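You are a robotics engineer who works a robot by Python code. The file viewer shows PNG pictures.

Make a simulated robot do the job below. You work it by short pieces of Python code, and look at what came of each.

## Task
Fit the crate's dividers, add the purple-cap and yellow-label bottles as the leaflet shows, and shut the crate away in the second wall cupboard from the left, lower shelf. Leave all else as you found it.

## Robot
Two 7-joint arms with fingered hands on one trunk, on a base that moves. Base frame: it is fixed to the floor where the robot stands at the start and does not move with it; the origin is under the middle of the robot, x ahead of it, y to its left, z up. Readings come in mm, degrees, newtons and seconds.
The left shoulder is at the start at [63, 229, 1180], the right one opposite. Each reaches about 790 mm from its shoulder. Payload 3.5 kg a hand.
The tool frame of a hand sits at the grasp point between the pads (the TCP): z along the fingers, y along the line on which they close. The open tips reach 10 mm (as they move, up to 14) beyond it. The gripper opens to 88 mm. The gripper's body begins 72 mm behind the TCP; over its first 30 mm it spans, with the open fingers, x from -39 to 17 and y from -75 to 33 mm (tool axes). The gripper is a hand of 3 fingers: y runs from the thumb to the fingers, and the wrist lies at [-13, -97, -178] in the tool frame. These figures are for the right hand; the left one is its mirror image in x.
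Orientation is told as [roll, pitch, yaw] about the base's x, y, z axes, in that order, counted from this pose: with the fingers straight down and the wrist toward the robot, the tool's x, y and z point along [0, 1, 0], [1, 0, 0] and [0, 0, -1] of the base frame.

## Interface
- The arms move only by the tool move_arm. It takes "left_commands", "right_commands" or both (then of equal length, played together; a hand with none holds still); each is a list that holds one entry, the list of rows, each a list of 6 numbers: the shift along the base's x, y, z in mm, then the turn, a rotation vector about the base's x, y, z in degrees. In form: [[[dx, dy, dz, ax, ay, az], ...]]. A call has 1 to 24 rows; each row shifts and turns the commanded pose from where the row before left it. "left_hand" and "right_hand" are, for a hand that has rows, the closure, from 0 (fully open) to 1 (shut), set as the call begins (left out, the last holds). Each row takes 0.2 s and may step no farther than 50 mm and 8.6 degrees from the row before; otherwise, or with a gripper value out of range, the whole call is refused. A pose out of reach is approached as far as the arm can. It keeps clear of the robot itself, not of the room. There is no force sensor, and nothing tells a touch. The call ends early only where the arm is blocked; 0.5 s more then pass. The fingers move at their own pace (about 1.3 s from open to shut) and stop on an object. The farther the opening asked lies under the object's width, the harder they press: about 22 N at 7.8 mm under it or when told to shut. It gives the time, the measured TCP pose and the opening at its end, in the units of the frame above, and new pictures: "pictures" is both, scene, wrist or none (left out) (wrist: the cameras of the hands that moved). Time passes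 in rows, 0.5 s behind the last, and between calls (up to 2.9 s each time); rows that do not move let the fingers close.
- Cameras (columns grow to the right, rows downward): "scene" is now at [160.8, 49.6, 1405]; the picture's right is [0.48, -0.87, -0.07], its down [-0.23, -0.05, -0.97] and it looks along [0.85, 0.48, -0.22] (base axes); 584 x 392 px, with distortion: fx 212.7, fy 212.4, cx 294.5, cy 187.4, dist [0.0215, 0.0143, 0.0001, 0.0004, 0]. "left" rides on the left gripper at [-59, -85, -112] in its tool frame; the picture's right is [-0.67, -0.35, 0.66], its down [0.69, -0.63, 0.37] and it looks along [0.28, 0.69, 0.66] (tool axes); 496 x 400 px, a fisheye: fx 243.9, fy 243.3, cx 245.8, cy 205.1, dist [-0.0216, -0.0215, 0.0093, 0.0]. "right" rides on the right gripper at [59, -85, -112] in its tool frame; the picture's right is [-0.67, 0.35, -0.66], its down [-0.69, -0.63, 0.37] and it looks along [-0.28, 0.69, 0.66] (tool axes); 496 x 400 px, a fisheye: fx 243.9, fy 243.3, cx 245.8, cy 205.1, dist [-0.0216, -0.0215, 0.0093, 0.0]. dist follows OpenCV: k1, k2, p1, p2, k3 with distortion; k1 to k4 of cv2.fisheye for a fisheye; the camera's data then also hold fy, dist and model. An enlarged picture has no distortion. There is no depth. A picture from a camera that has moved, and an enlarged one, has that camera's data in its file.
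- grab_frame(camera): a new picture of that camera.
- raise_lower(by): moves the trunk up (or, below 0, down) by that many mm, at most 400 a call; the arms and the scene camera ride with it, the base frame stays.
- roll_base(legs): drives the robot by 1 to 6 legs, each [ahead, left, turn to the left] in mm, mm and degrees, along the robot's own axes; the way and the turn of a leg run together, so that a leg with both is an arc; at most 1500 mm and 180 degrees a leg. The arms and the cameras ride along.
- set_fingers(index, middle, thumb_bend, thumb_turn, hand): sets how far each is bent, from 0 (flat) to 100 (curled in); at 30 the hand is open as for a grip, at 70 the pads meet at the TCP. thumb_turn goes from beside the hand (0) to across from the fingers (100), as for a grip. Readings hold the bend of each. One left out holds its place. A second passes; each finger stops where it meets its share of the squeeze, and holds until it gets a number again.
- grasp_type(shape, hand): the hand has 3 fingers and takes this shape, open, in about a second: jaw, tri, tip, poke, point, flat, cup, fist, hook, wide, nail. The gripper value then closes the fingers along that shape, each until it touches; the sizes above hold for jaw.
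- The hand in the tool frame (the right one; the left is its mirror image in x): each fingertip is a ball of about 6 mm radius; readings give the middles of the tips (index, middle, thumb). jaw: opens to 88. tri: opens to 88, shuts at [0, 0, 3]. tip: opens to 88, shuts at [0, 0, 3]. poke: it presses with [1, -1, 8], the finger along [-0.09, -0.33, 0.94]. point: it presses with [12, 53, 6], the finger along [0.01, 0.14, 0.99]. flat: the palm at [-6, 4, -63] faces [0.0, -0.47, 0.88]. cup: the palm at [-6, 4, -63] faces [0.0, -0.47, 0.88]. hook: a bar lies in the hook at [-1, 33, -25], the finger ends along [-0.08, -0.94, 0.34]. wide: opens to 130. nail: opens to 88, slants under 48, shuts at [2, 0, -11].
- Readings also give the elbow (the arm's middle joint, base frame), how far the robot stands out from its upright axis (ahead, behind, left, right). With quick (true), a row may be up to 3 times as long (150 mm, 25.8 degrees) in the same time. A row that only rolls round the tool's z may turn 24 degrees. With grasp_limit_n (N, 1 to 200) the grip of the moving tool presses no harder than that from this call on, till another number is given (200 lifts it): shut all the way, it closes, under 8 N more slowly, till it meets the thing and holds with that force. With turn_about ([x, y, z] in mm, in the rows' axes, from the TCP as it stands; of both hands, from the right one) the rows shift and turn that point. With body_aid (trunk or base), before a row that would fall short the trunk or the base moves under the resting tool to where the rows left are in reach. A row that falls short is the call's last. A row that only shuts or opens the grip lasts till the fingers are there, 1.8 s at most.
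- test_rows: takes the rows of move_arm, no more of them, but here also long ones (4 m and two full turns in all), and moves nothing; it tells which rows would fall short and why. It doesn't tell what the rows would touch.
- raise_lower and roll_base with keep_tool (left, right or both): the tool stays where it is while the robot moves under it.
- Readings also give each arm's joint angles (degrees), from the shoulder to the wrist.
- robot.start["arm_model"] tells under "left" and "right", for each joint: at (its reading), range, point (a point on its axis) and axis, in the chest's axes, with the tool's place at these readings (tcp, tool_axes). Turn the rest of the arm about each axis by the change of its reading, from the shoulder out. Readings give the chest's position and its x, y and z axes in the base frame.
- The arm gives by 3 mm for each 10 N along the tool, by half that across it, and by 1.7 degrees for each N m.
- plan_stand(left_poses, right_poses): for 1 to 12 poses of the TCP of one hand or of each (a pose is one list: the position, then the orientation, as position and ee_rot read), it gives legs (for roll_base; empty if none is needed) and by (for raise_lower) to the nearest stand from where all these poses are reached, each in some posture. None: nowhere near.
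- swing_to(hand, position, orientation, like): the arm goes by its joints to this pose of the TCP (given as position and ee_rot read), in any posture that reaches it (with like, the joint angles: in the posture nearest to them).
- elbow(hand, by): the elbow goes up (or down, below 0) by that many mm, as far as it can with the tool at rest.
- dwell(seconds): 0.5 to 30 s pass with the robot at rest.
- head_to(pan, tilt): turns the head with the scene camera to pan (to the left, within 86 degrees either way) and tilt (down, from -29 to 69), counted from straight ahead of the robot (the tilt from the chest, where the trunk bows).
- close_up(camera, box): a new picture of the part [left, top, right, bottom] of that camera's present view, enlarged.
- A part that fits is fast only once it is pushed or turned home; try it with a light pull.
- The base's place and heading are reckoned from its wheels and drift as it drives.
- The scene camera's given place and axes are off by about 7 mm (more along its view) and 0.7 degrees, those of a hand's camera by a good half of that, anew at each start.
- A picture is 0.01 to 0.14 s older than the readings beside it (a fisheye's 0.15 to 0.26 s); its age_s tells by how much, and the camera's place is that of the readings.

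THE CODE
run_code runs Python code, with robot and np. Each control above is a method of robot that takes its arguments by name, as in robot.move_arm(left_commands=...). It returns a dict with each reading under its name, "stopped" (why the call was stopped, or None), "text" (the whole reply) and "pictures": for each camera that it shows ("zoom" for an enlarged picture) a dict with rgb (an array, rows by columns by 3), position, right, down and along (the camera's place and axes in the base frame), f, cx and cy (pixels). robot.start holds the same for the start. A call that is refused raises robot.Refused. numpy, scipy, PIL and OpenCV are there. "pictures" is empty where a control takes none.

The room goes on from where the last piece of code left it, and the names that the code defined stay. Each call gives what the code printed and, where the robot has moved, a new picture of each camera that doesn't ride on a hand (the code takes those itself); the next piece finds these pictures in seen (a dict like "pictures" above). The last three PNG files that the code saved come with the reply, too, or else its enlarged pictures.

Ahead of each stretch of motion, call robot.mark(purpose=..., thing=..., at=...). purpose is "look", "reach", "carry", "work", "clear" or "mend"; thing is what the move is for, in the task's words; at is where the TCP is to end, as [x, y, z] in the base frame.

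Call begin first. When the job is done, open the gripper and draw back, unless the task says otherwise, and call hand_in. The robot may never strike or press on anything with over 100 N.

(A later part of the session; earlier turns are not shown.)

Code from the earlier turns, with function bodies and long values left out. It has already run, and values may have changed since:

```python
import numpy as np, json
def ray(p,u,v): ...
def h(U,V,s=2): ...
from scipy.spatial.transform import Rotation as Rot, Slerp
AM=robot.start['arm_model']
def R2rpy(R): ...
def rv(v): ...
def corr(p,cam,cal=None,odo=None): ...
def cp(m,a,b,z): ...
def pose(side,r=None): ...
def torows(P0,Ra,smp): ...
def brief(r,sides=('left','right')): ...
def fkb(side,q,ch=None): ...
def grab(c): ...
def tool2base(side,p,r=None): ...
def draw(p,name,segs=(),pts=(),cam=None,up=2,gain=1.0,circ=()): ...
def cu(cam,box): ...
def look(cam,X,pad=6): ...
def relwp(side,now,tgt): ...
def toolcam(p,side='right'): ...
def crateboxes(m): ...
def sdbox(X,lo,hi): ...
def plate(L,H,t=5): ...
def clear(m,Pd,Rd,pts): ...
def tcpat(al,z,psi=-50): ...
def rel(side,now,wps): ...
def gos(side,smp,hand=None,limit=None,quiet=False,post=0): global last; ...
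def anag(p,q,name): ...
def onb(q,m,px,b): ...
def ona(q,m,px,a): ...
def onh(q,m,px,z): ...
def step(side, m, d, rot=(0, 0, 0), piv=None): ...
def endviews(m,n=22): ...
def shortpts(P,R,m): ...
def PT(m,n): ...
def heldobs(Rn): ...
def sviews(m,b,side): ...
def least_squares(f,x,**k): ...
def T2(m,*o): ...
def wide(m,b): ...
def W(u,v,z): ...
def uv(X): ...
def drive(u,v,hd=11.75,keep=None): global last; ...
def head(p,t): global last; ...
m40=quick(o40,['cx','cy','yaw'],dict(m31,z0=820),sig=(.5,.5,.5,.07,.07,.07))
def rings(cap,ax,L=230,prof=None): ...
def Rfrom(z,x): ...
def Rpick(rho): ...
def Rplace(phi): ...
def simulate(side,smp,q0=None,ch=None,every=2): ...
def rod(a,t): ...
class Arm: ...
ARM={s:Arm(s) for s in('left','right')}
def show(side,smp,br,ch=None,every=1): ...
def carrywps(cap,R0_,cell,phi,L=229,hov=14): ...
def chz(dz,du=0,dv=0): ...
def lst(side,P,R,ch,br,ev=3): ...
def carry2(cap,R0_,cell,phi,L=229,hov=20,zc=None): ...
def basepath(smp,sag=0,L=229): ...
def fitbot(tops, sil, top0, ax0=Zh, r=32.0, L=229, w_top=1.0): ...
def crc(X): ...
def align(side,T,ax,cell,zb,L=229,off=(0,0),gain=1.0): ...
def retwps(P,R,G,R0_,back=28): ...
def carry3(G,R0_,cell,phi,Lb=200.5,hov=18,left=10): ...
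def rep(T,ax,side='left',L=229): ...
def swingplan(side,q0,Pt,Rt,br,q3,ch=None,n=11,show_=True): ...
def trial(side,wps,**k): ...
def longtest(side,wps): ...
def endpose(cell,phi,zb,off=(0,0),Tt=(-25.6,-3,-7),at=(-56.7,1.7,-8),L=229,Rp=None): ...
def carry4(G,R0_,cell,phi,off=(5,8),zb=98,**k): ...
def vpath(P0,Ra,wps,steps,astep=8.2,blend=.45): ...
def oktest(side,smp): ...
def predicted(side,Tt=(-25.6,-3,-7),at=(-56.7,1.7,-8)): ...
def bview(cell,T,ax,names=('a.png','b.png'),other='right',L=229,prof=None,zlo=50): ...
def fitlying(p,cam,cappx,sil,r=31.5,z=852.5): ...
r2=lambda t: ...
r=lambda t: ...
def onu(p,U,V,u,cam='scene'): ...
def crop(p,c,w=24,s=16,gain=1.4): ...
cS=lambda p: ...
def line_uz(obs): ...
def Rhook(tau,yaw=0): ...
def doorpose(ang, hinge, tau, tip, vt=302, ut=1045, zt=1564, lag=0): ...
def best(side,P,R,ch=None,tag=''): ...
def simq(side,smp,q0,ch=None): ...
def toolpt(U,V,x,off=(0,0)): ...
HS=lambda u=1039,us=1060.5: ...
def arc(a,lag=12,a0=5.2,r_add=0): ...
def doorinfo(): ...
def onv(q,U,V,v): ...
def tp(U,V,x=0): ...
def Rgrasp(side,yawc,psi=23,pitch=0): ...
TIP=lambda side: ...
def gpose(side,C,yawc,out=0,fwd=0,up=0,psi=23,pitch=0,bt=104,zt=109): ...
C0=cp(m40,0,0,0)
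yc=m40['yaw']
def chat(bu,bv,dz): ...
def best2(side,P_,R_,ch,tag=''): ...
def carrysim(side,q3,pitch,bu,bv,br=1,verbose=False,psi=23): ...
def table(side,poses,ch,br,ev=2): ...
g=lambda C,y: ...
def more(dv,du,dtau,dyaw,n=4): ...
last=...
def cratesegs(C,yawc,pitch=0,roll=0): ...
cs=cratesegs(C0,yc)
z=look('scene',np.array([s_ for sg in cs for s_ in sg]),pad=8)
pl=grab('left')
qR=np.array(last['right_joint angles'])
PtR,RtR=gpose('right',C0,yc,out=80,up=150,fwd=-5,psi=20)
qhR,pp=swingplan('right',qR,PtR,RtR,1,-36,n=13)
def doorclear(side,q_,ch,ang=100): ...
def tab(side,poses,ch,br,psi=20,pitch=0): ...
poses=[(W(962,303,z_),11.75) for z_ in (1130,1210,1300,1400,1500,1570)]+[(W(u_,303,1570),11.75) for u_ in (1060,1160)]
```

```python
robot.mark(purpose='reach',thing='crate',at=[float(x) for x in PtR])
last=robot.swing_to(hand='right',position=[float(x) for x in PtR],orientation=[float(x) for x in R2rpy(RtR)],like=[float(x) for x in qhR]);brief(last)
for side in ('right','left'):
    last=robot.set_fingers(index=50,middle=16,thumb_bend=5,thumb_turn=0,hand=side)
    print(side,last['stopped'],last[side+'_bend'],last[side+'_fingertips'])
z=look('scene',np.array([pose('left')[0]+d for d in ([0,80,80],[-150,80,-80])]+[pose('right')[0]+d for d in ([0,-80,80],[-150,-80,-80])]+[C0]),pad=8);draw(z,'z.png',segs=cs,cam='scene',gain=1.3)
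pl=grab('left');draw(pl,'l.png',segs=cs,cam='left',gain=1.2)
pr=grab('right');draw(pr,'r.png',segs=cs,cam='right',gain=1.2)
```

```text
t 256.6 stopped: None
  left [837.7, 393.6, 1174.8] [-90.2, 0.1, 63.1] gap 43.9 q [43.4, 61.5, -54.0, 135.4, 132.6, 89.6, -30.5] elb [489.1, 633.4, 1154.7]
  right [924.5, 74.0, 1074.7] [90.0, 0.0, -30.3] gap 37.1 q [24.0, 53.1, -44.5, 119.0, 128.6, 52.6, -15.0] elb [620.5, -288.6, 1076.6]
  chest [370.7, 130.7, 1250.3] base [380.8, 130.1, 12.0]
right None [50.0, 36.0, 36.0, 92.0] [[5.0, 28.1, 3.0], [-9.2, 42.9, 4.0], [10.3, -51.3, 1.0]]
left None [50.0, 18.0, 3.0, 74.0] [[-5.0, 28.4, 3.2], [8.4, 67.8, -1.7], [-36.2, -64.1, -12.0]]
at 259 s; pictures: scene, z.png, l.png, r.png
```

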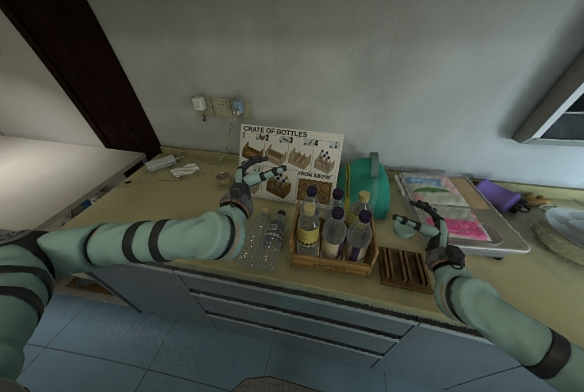

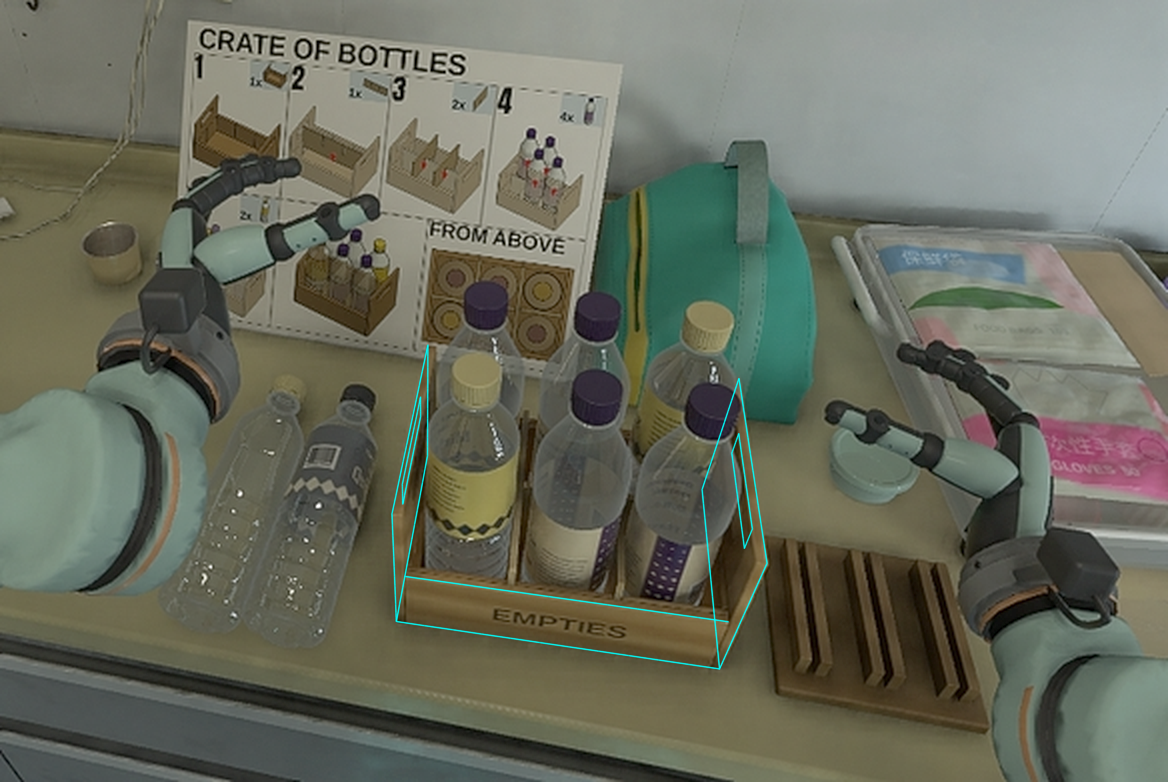

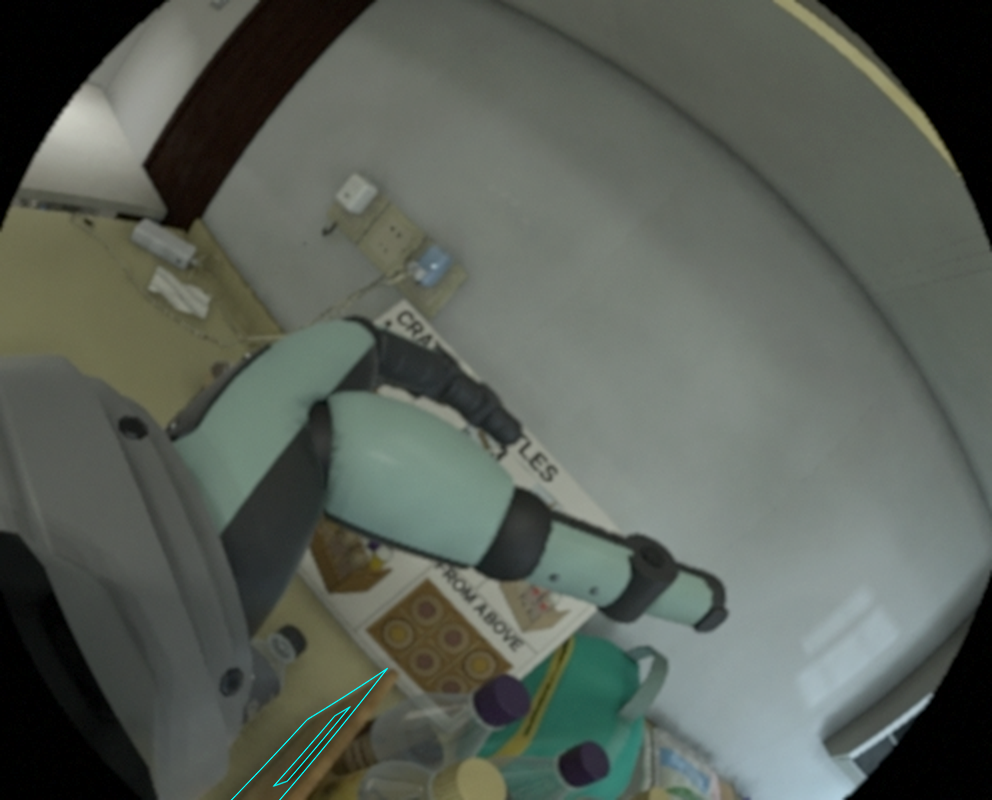

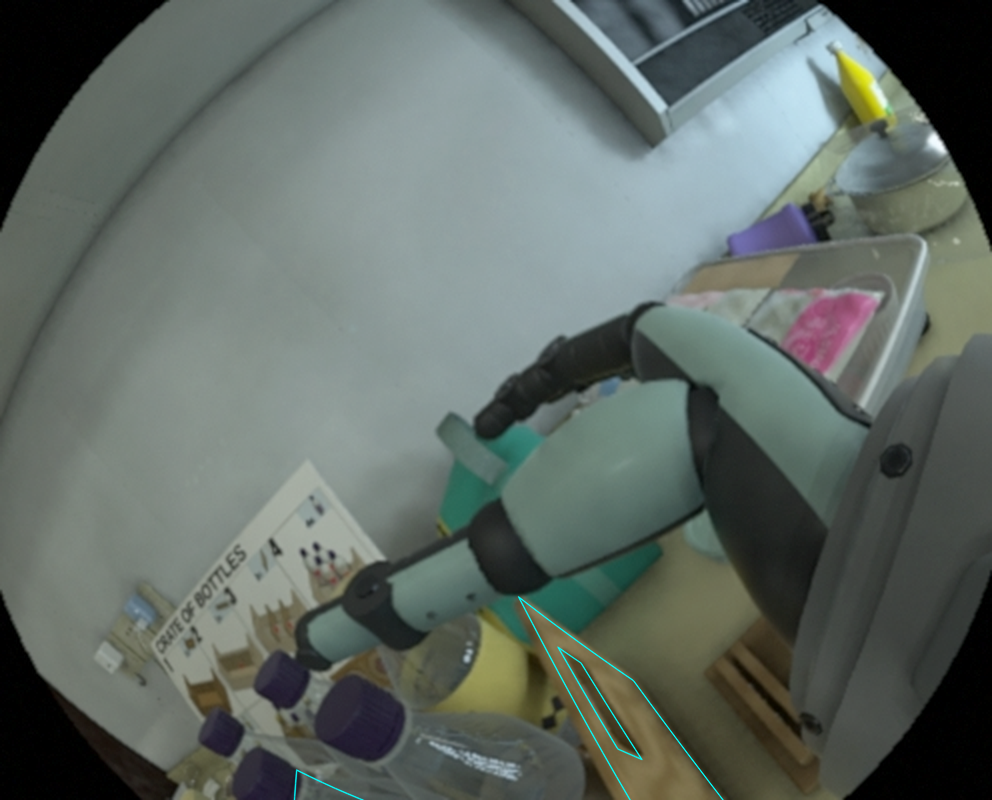

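```python
r_=robot.grab_frame(camera='scene');print(r_['text'][:1500])
```

```text
taken
at 259 s; pictures: none, as the robot has not moved
```

```python
def two(smpL,smpR,test=True,post=0,limit=None,quiet=False,run=True):
    global last
    assert len(smpL)==len(smpR)
    rl=torows(*pose('left'),smpL)+[[0]*6]*post;rr=torows(*pose('right'),smpR)+[[0]*6]*post
    assert len(rl)<=24,len(rl)
    if test:
        t=robot.test_rows(left_commands=[rl],right_commands=[rr])['text'];print(len(rl),t[:400])
        if not t.startswith('every'): return False
    if not run: return True
    k={} if limit is None else {'grasp_limit_n':limit}
    last=robot.move_arm(left_commands=[rl],right_commands=[rr],**k)
    if not quiet: brief(last)
    return last['stopped'] is None
def resamp(P,R,wps,n,blend=.45):
    # n samples along the waypoints, eased at both ends
    Ps=np.array([P]+[w[0] for w in wps],float);Rs=[R]+[w[1] for w in wps]
    seg=np.maximum(np.linalg.norm(np.diff(Ps,axis=0),axis=1),1e-2);s=np.r_[0,np.cumsum(seg)];sl=Slerp(s,Rot.from_matrix(np.array(Rs)))
    w=np.ones(n);w[0]=w[-1]=.5;out=[]
    for ti in np.cumsum(w)/w.sum()*s[-1]:
        ti=min(ti,s[-1]);b=min(blend*s[-1]/n,ti,s[-1]-ti);tt=np.clip(np.linspace(ti-b,ti+b,7),0,s[-1])
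        out.append((np.stack([np.interp(tt,s,Ps[:,j]) for j in range(3)],1).mean(0),sl(tt).mean().as_matrix()))
    return out
def incrate(X,C=None,y=None):
    return rv([0,0,-(yc if y is None else y)])@(np.array(X)-(C0 if C is None else C))
def tipsinfo(C=None,y=None):
    for s in ('left','right'):
        print(s,last[s+'_bend'],[incrate(tool2base(s,t),C,y).round(1).tolist() for t in last[s+'_fingertips']])
tipsinfo()
PSI=20;FWD=4
sL=resamp(*pose('left'),[gpose('left',C0,yc,out=70,up=100,fwd=FWD,psi=PSI)],5)
sR=resamp(*pose('right'),[gpose('right',C0,yc,out=70,up=100,fwd=FWD,psi=PSI)],5)
two(sL,sR,run=False)
```

```text
left [50.0, 18.0, 3.0, 74.0] [[-9.1, 184.5, 359.8], [13.5, 217.2, 346.3], [-82.0, 125.7, 391.1]]
right [50.0, 21.0, 11.0, 80.0] [[-6.1, -183.6, 259.8], [15.9, -211.2, 245.4], [-78.3, -125.7, 277.2]]
5 every row is in reach
left fingertips at the last pose, as now bent (base frame): [[868.0, 409.0, 1028.0], [884.0, 446.0, 1014.0], [809.0, 337.0, 1059.0]]
right fingertips at the last pose, as now bent (base frame): [[958.0, 74.0, 1028.0], [986.0, 53.0, 1014.0], [873.0, 112.0, 1046.0]]
at 259 s; pictures: scene
```

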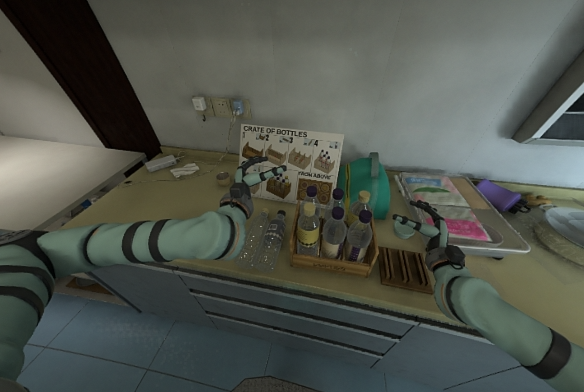

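```python
gL=gpose('left',C0,yc,out=80,up=110,fwd=FWD,psi=PSI);gR=gpose('right',C0,yc,out=80,up=110,fwd=FWD,psi=PSI)
robot.mark(purpose='reach',thing='crate',at=[float(x) for x in gpose('left',C0,yc,fwd=FWD,psi=PSI)[0]])
two(resamp(*pose('left'),[gL],7),resamp(*pose('right'),[gR],7),limit=20)
tipsinfo()
z=look('scene',np.array([pose('left')[0]+d for d in ([0,80,80],[-150,80,-80])]+[pose('right')[0]+d for d in ([0,-80,80],[-150,-80,-80])]+[C0]),pad=8);draw(z,'z.png',segs=cs,cam='scene',gain=1.3)
```

```text
7 every row is in reach
left fingertips at the last pose, as now bent (base frame): [[865.0, 419.0, 1038.0], [881.0, 456.0, 1024.0], [806.0, 347.0, 1069.0]]
right fingertips at the last pose, as now bent (base frame): [[961.0, 65.0, 1038.0], [989.0, 44.0, 1024.0], [876.0, 103.0, 1056.0]]
t 261.1 stopped: None
  left [847.0, 398.1, 1032.0] [-89.9, -0.1, 59.9] gap 101.3 q [31.7, 54.2, -62.5, 116.3, 114.0, 71.9, -8.4] elb [461.1, 614.9, 1091.4]
  right [935.5, 77.7, 1033.1] [90.0, 0.0, -30.3] gap 99.6 q [21.8, 48.5, -44.8, 111.2, 121.6, 46.9, -8.1] elb [610.9, -271.7, 1056.1]
  chest [370.7, 130.6, 1250.4] base [380.8, 130.1, 12.0]
left [50.0, 16.0, 1.0, 33.0] [[2.1, 185.3, 217.0], [27.8, 218.6, 203.2], [-86.4, 157.8, 287.2]]
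right [50.0, 16.0, 0.0, 38.0] [[5.5, -182.7, 218.1], [31.0, -215.7, 203.7], [-81.8, -153.8, 285.9]]
at 261 s; pictures: scene, z.png
```

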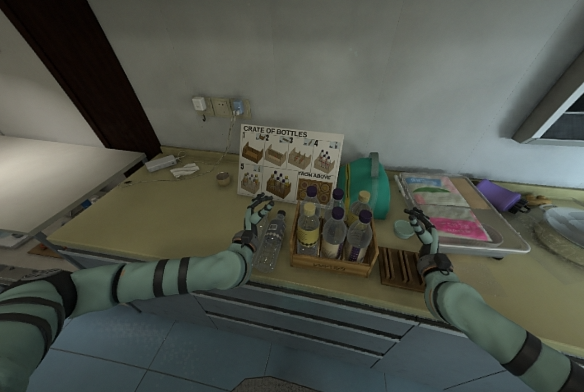

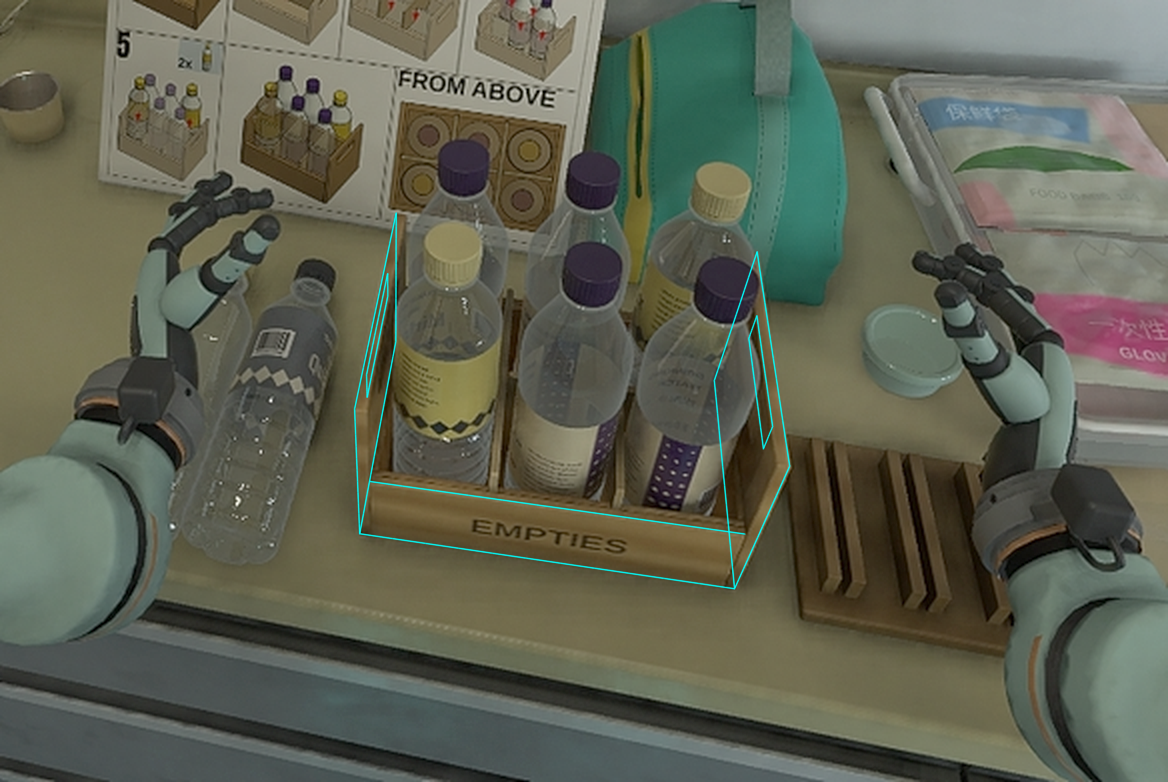

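```python
am=AM['left'];Tx=np.array(am['tool_axes']).T;tcp0=np.array(am['tcp'])
for j in (4,5,6): print(j,(Tx.T@(np.array(am['point'][j])-tcp0)).round(1),(Tx.T@np.array(am['axis'][j])).round(3))
ax7=Tx.T@np.array(am['axis'][6]);w0=np.array([13,-97,-178.])
if ax7[2]<0: ax7=-ax7
def ringsegs(side,d,r,PR=None):
    P_,R_=PR or pose(side);m_=np.array([1,1,1.]) if side=='left' else np.array([-1,1,1.])
    e1=np.cross(ax7,[1,0,0.]);e1/=np.linalg.norm(e1);e2=np.cross(ax7,e1)
    pts=[P_+R_@(m_*(w0+ax7*d+r*(np.cos(t)*e1+np.sin(t)*e2))) for t in np.linspace(0,6.2832,17)]
    return list(zip(pts[:-1],pts[1:]))
z=look('scene',np.array([cp(m40,a,b,z_) for a,b,z_ in ((-230,290,200),(60,100,200),(-160,100,0),(60,300,300))]),pad=4)
sg=ringsegs('left',85,38)+ringsegs('left',62,38)
grid=[(cp(m40,a,140,32),cp(m40,a,300,32)) for a in (-140,-120,-100)]+[(cp(m40,-150,b,32),cp(m40,100,b,32)) for b in (180,200,220)]
draw(z,'z.png',segs=sg+grid,cam='scene',gain=1.3);draw(z,'z0.png',gain=1.3)
```

```text
4 [-162.9 -117.6  -96.8] [-0.9 -0.1  0.4]
5 [  12.7  -96.9 -177.8] [-0.8 -0.1 -0.6]
6 [  12.7  -63.8 -133.9] [-0.  -0.6 -0.8]
at 261 s; pictures: z.png, z0.png
```

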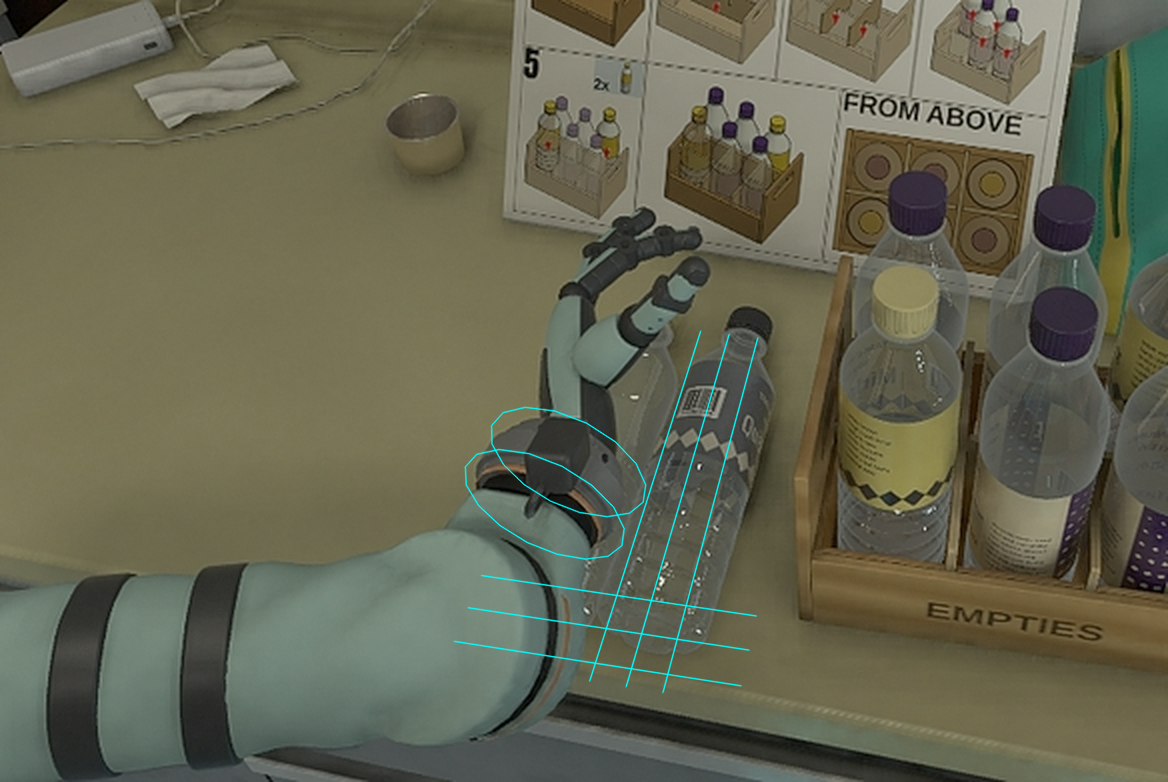

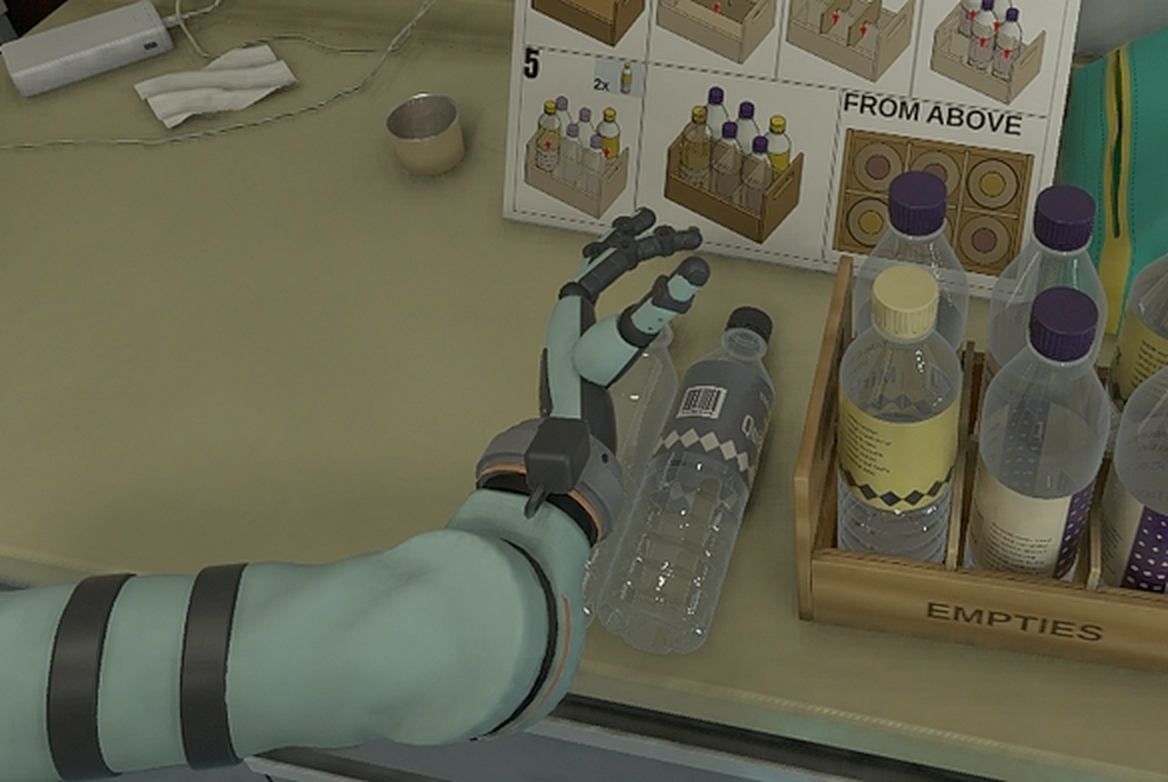

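```python
G=lambda side,**k:gpose(side,k.pop('C',C0),k.pop('y',yc),**{**dict(fwd=FWD,psi=PSI),**k})
two(resamp(*pose('left'),[G('left',out=62,up=55),G('left',out=42,up=12)],6),resamp(*pose('right'),[G('right',out=62,up=55),G('right',out=42,up=12)],6),post=1)
tipsinfo()
z=look('scene',np.array([cp(m40,a,b,z_) for a,b,z_ in ((-180,230,150),(80,100,200),(-120,60,0),(60,230,150))]),pad=4);draw(z,'z.png',segs=cs,cam='scene',gain=1.3)
pl=grab('left');draw(pl,'l.png',segs=cs,cam='left',gain=1.2)
pr=grab('right');draw(pr,'r.png',segs=cs,cam='right',gain=1.2)
```

```text
7 every row is in reach
left fingertips at the last pose, as now bent (base frame): [[877.0, 381.0, 942.0], [894.0, 420.0, 928.0], [799.0, 332.0, 1012.0]]
right fingertips at the last pose, as now bent (base frame): [[950.0, 100.0, 941.0], [982.0, 75.0, 927.0], [858.0, 106.0, 1009.0]]
t 262.9 stopped: None
  left [858.6, 358.9, 937.9] [-89.7, -0.2, 60.0] gap 116.3 q [29.6, 39.6, -68.1, 96.7, 100.5, 70.7, 1.3] elb [473.7, 558.9, 1036.1]
  right [922.9, 113.2, 935.7] [90.0, 0.0, -30.3] gap 117.1 q [17.8, 34.0, -47.4, 93.1, 97.8, 42.3, 8.1] elb [588.1, -216.2, 1001.4]
  chest [369.3, 130.1, 1250.1] base [380.8, 130.1, 12.0]
left [50.0, 16.0, 10.0, 1.0] [[3.3, 144.4, 123.0], [28.9, 177.8, 109.3], [-96.5, 151.6, 207.6]]
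right [50.0, 16.0, 0.0, 5.0] [[2.4, -145.2, 120.7], [27.9, -178.1, 106.3], [-98.9, -154.0, 205.5]]
at 263 s; pictures: scene, z.png, l.png, r.png
```

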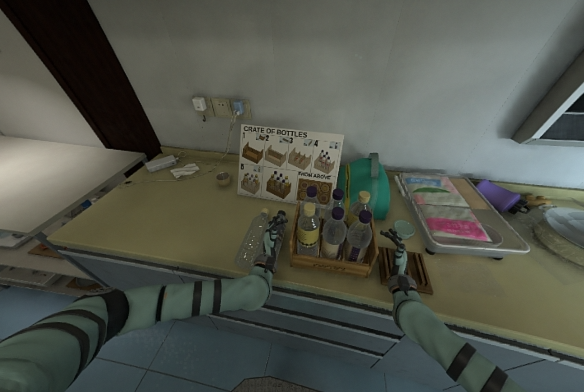

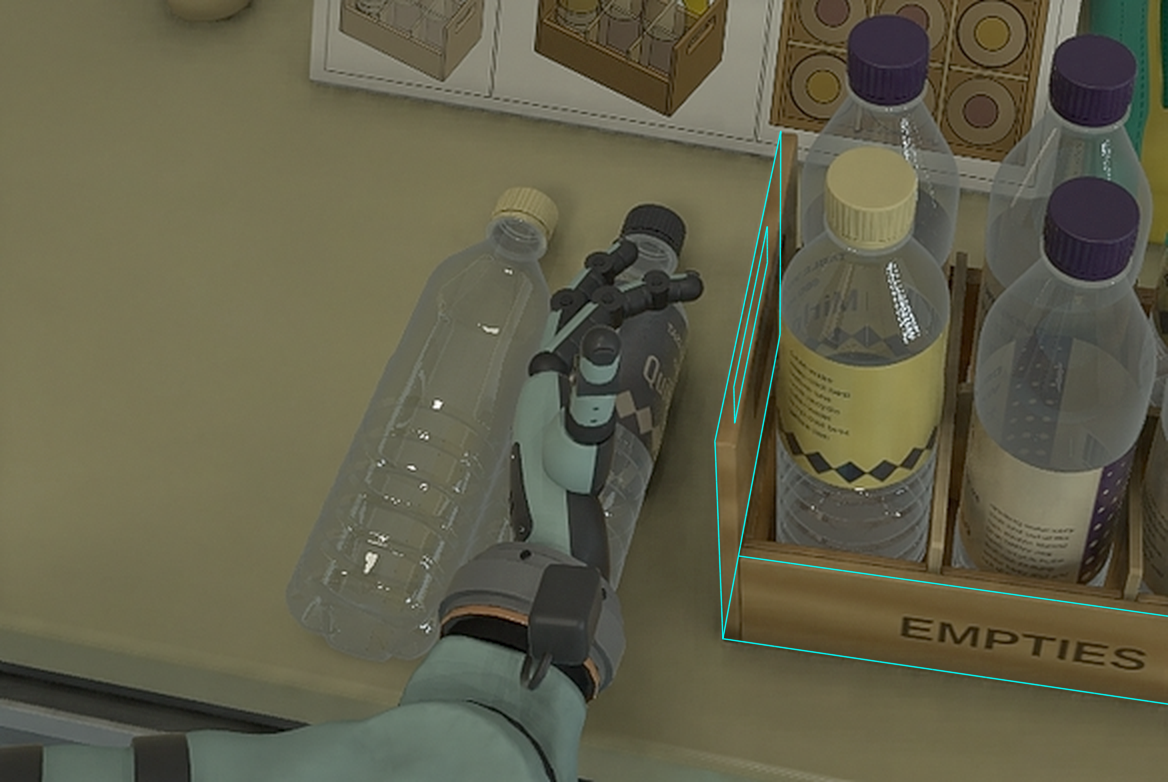

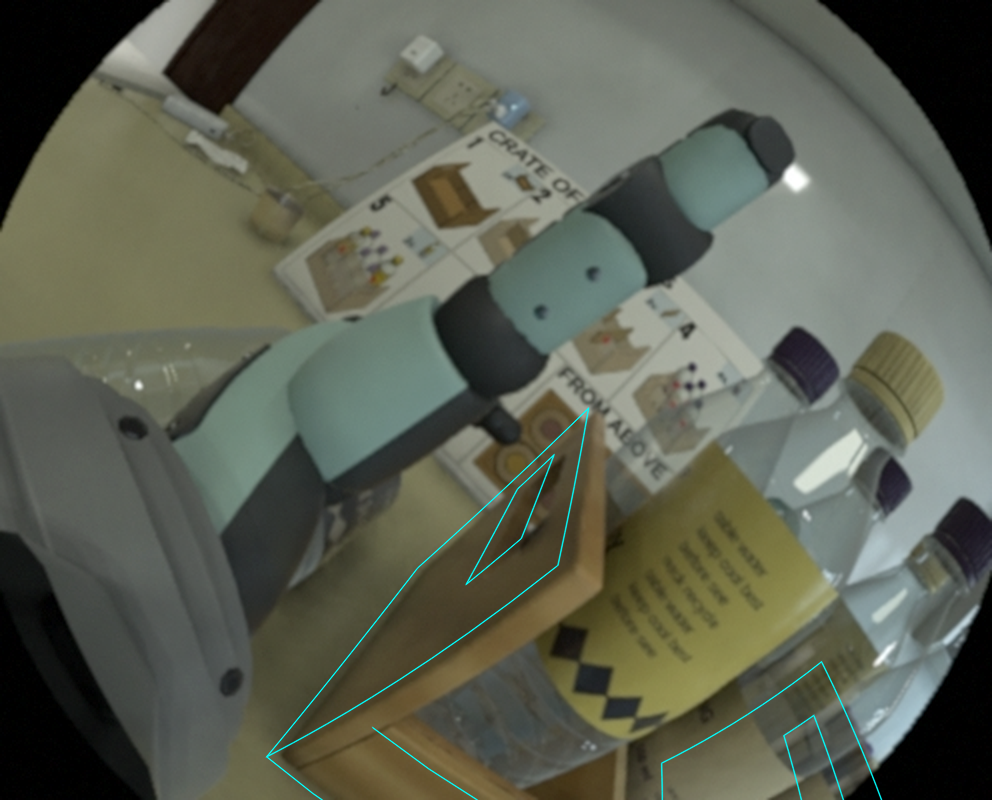

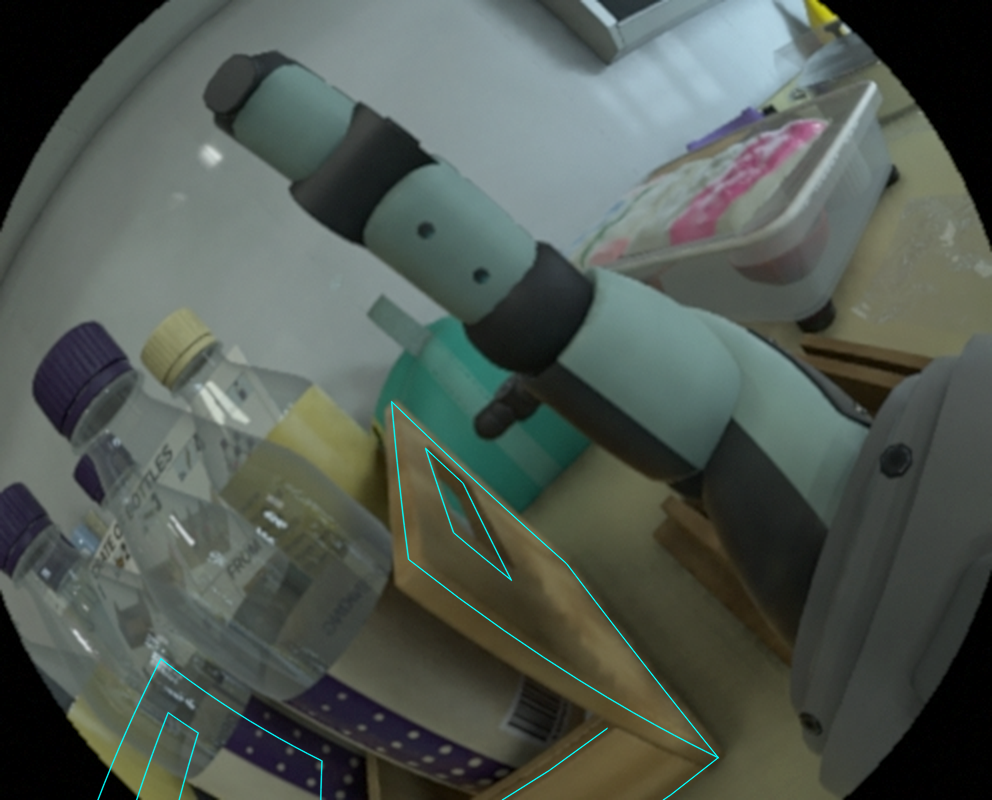

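```python
def wallsegs(side,off):
    s=1 if side=='left' else -1;f=lambda a,b,z_:cp(m40,a+off[0],s*(b+off[1]),z_+off[2]);S=[]
    for b in (120,112.4):
        S+=[(f(-80.6,b,0),f(-80.6,b,139.2)),(f(80.6,b,0),f(80.6,b,139.2)),(f(-80.6,b,139.2),f(80.6,b,139.2))]
    b=120;S+=[(f(-42,b,97),f(42,b,97)),(f(-42,b,120),f(42,b,120)),(f(-42,b,97),f(-42,b,120)),(f(42,b,97),f(42,b,120))]
    return S
zr=cu('right',[150,100,440,340]);draw(zr,'r.png',segs=wallsegs('right',(0,41,8)),cam='right',gain=1.4)
zs=look('scene',np.array([cp(m40,a,b,z_) for a,b,z_ in ((-150,-110,120),(60,-210,150),(-150,-210,120),(60,-110,150))]),pad=4);draw(zs,'z.png',segs=wallsegs('right',(0,41,8)),cam='scene',gain=1.4)
zl=look('scene',np.array([cp(m40,a,b,z_) for a,b,z_ in ((-150,110,120),(60,210,150),(-150,210,120),(60,110,150))]),pad=4);draw(zl,'l.png',segs=wallsegs('left',(0,41,9)),cam='scene',gain=1.4)
```

```text
at 263 s; pictures: r.png, z.png, l.png
```

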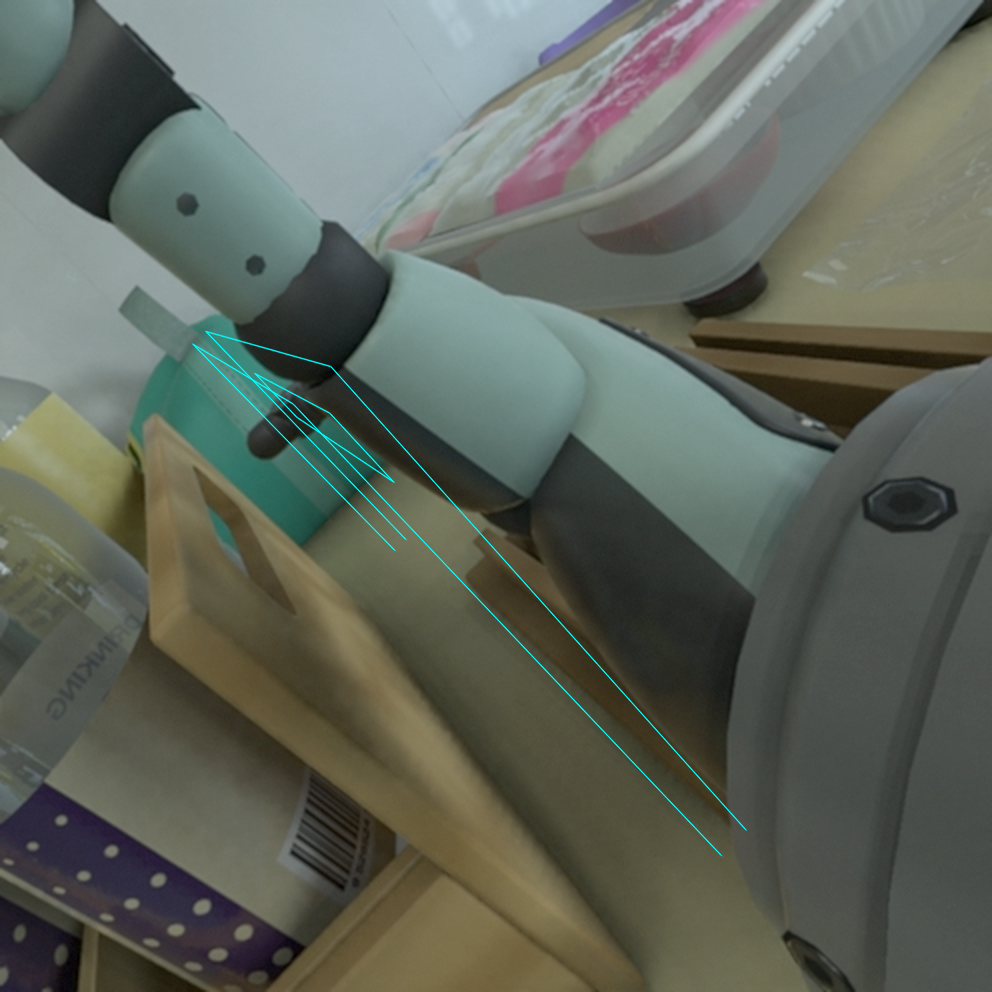

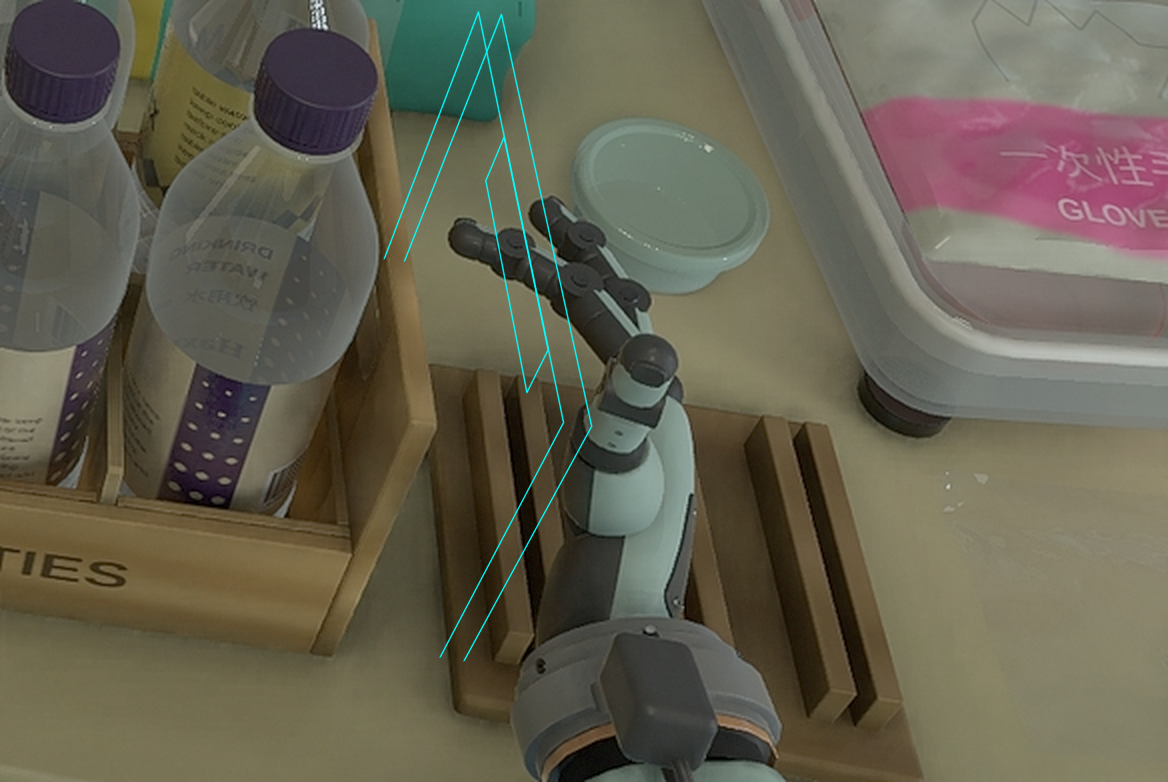

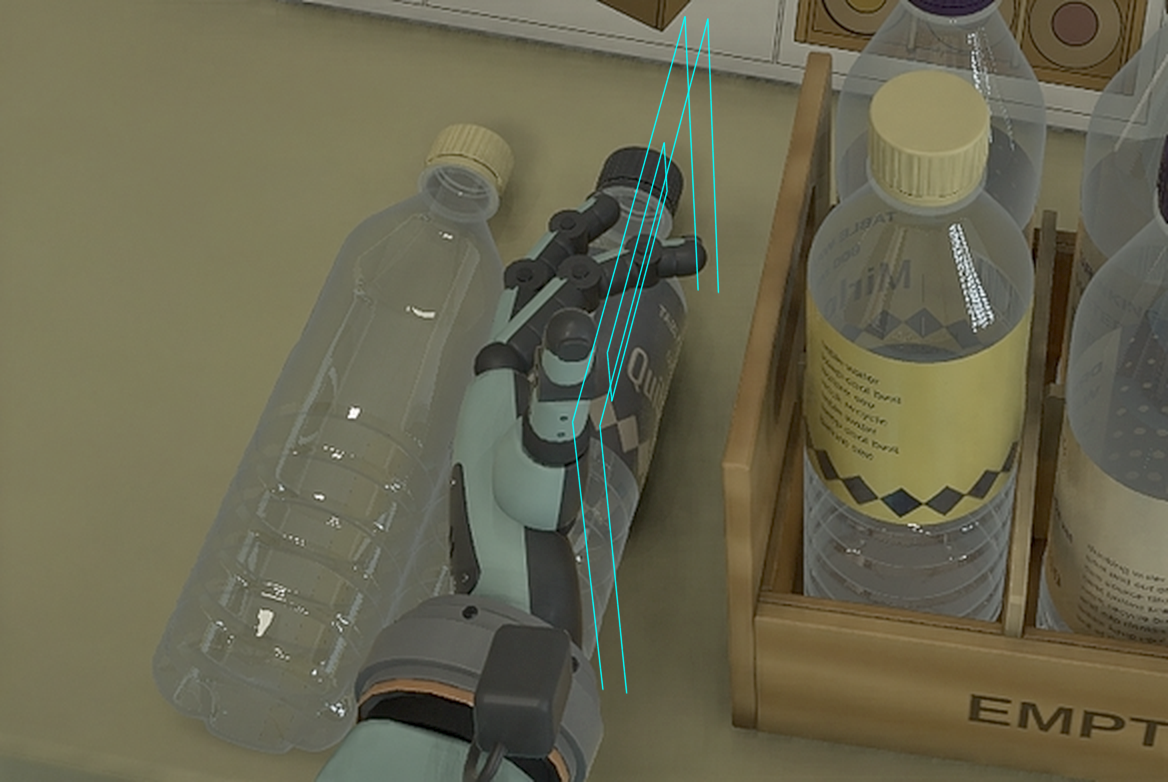

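```python
for nm,a,b in (('thumb knuckle',(315,303),(613,440)),('meta mid',(450,385),(612,485)),('meta base',(540,440),(610,500)),('IP',(108,115),(632,405)),('index tip',(265,441),(467,238))):
    X,e=T2(m40,(zr,'right',*a),(zs,'scene',*b));X=X-[0,-41,8]
    d=np.linalg.norm(T2(m40,(zr,'right',*a),(zs,'scene',*b))[0]-incrate(zr['position']))
    print(nm,X.round(1),e,'mm/px',round(d/zr['f']/2,3))
# palm inner silhouette in the right camera, cut at heights
for U,V in ((532,540),(560,600),(640,700),(725,790),(400,460),(480,505),(330,390)):
    o,r_=ray(corr(zr,'right'),*h(U,V));o=incrate(o)-[0,-41,8];r_=rv([0,0,-yc])@r_
    print((U,V),[ (o+r_*(z_-o[2])/r_[2]).round(0).tolist() for z_ in (135,120,105,90)])
```

```text
thumb knuckle [ -91.3 -121.3  149.3] [0.4, 0.4] mm/px 0.126
meta mid [ -92.6 -126.9  129.7] [0.7, 0.7] mm/px 0.138
meta base [ -82.7 -135.3  106.9] [1.1, 1.1] mm/px 0.178
IP [ -98.9 -116.5  176.9] [0.4, 0.4] mm/px 0.11
index tip [   4.7 -105.4  110.8] [0.1, 0.1] mm/px 0.307
(532, 540) [[-127.0, -114.0, 135.0], [-110.0, -118.0, 120.0], [-94.0, -122.0, 105.0], [-77.0, -127.0, 90.0]]
(560, 600) [[-132.0, -112.0, 135.0], [-118.0, -115.0, 120.0], [-104.0, -118.0, 105.0], [-90.0, -121.0, 90.0]]
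(640, 700) [[-138.0, -110.0, 135.0], [-128.0, -112.0, 120.0], [-118.0, -114.0, 105.0], [-108.0, -116.0, 90.0]]
(725, 790) [[-143.0, -109.0, 135.0], [-135.0, -111.0, 120.0], [-127.0, -112.0, 105.0], [-120.0, -114.0, 90.0]]
(400, 460) [[-107.0, -114.0, 135.0], [-79.0, -119.0, 120.0], [-52.0, -123.0, 105.0], [-24.0, -127.0, 90.0]]
(480, 505) [[-120.0, -114.0, 135.0], [-101.0, -119.0, 120.0], [-81.0, -123.0, 105.0], [-61.0, -127.0, 90.0]]
(330, 390) [[-76.0, -118.0, 135.0], [-31.0, -125.0, 120.0], [13.0, -132.0, 105.0], [57.0, -138.0, 90.0]]
at 263 s; pictures: none, as the robot has not moved
```

```python
FWD=2;BT=107
G=lambda side,**k:gpose(side,k.pop('C',C0),k.pop('y',yc),**{**dict(fwd=FWD,psi=PSI,bt=BT),**k})
for side in ('left','right'):
    last=robot.set_fingers(middle=29,hand=side)
tipsinfo()
wL=[G('left',out=27,up=0.5),G('left',out=5,up=0.5)];wR=[G('right',out=27,up=0.5),G('right',out=5,up=0.5)]
two(resamp(*pose('left'),wL,5),resamp(*pose('right'),wR,5),post=1)
tipsinfo()
zr=cu('right',[150,100,440,340]);draw(zr,'r.png',gain=1.4)
zl=cu('left',[56,100,346,340]);draw(zl,'l.png',gain=1.4)
zs=look('scene',np.array([cp(m40,a,b,z_) for a,b,z_ in ((-150,-170,120),(60,-170,150),(-150,170,120),(60,170,150))]),pad=4);draw(zs,'z.png',segs=cs,cam='scene',gain=1.4)
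```

```text
left [50.0, 28.0, 5.0, 0.0] [[3.4, 144.3, 123.2], [21.1, 161.8, 109.0], [-98.1, 151.6, 208.7]]
right [50.0, 28.0, 0.0, 5.0] [[2.6, -145.3, 120.9], [20.9, -162.9, 106.3], [-98.7, -154.0, 205.7]]
6 every row is in reach
left fingertips at the last pose, as now bent (base frame): [[884.0, 350.0, 929.0], [897.0, 371.0, 914.0], [785.0, 333.0, 1013.0]]
right fingertips at the last pose, as now bent (base frame): [[940.0, 132.0, 930.0], [962.0, 119.0, 916.0], [845.0, 98.0, 1015.0]]
t 266.0 stopped: None
  left [867.3, 328.0, 923.9] [-90.2, 0.1, 60.1] gap 117.2 q [29.9, 33.2, -68.5, 91.5, 98.5, 71.4, 0.9] elb [483.1, 529.1, 1021.6]
  right [915.6, 142.8, 925.3] [90.0, 0.0, -30.3] gap 117.1 q [18.5, 28.5, -48.6, 89.9, 95.5, 43.9, 6.1] elb [583.5, -189.9, 990.7]
  chest [369.5, 130.1, 1250.1] base [380.8, 130.1, 12.0]
left [50.0, 28.0, 5.0, 0.0] [[3.8, 112.4, 108.9], [21.5, 129.9, 94.5], [-97.9, 120.4, 194.0]]
right [50.0, 28.0, 0.0, 5.0] [[2.9, -114.7, 110.3], [21.2, -132.4, 95.7], [-98.4, -123.5, 195.1]]
at 266 s; pictures: scene, r.png, l.png, z.png
```

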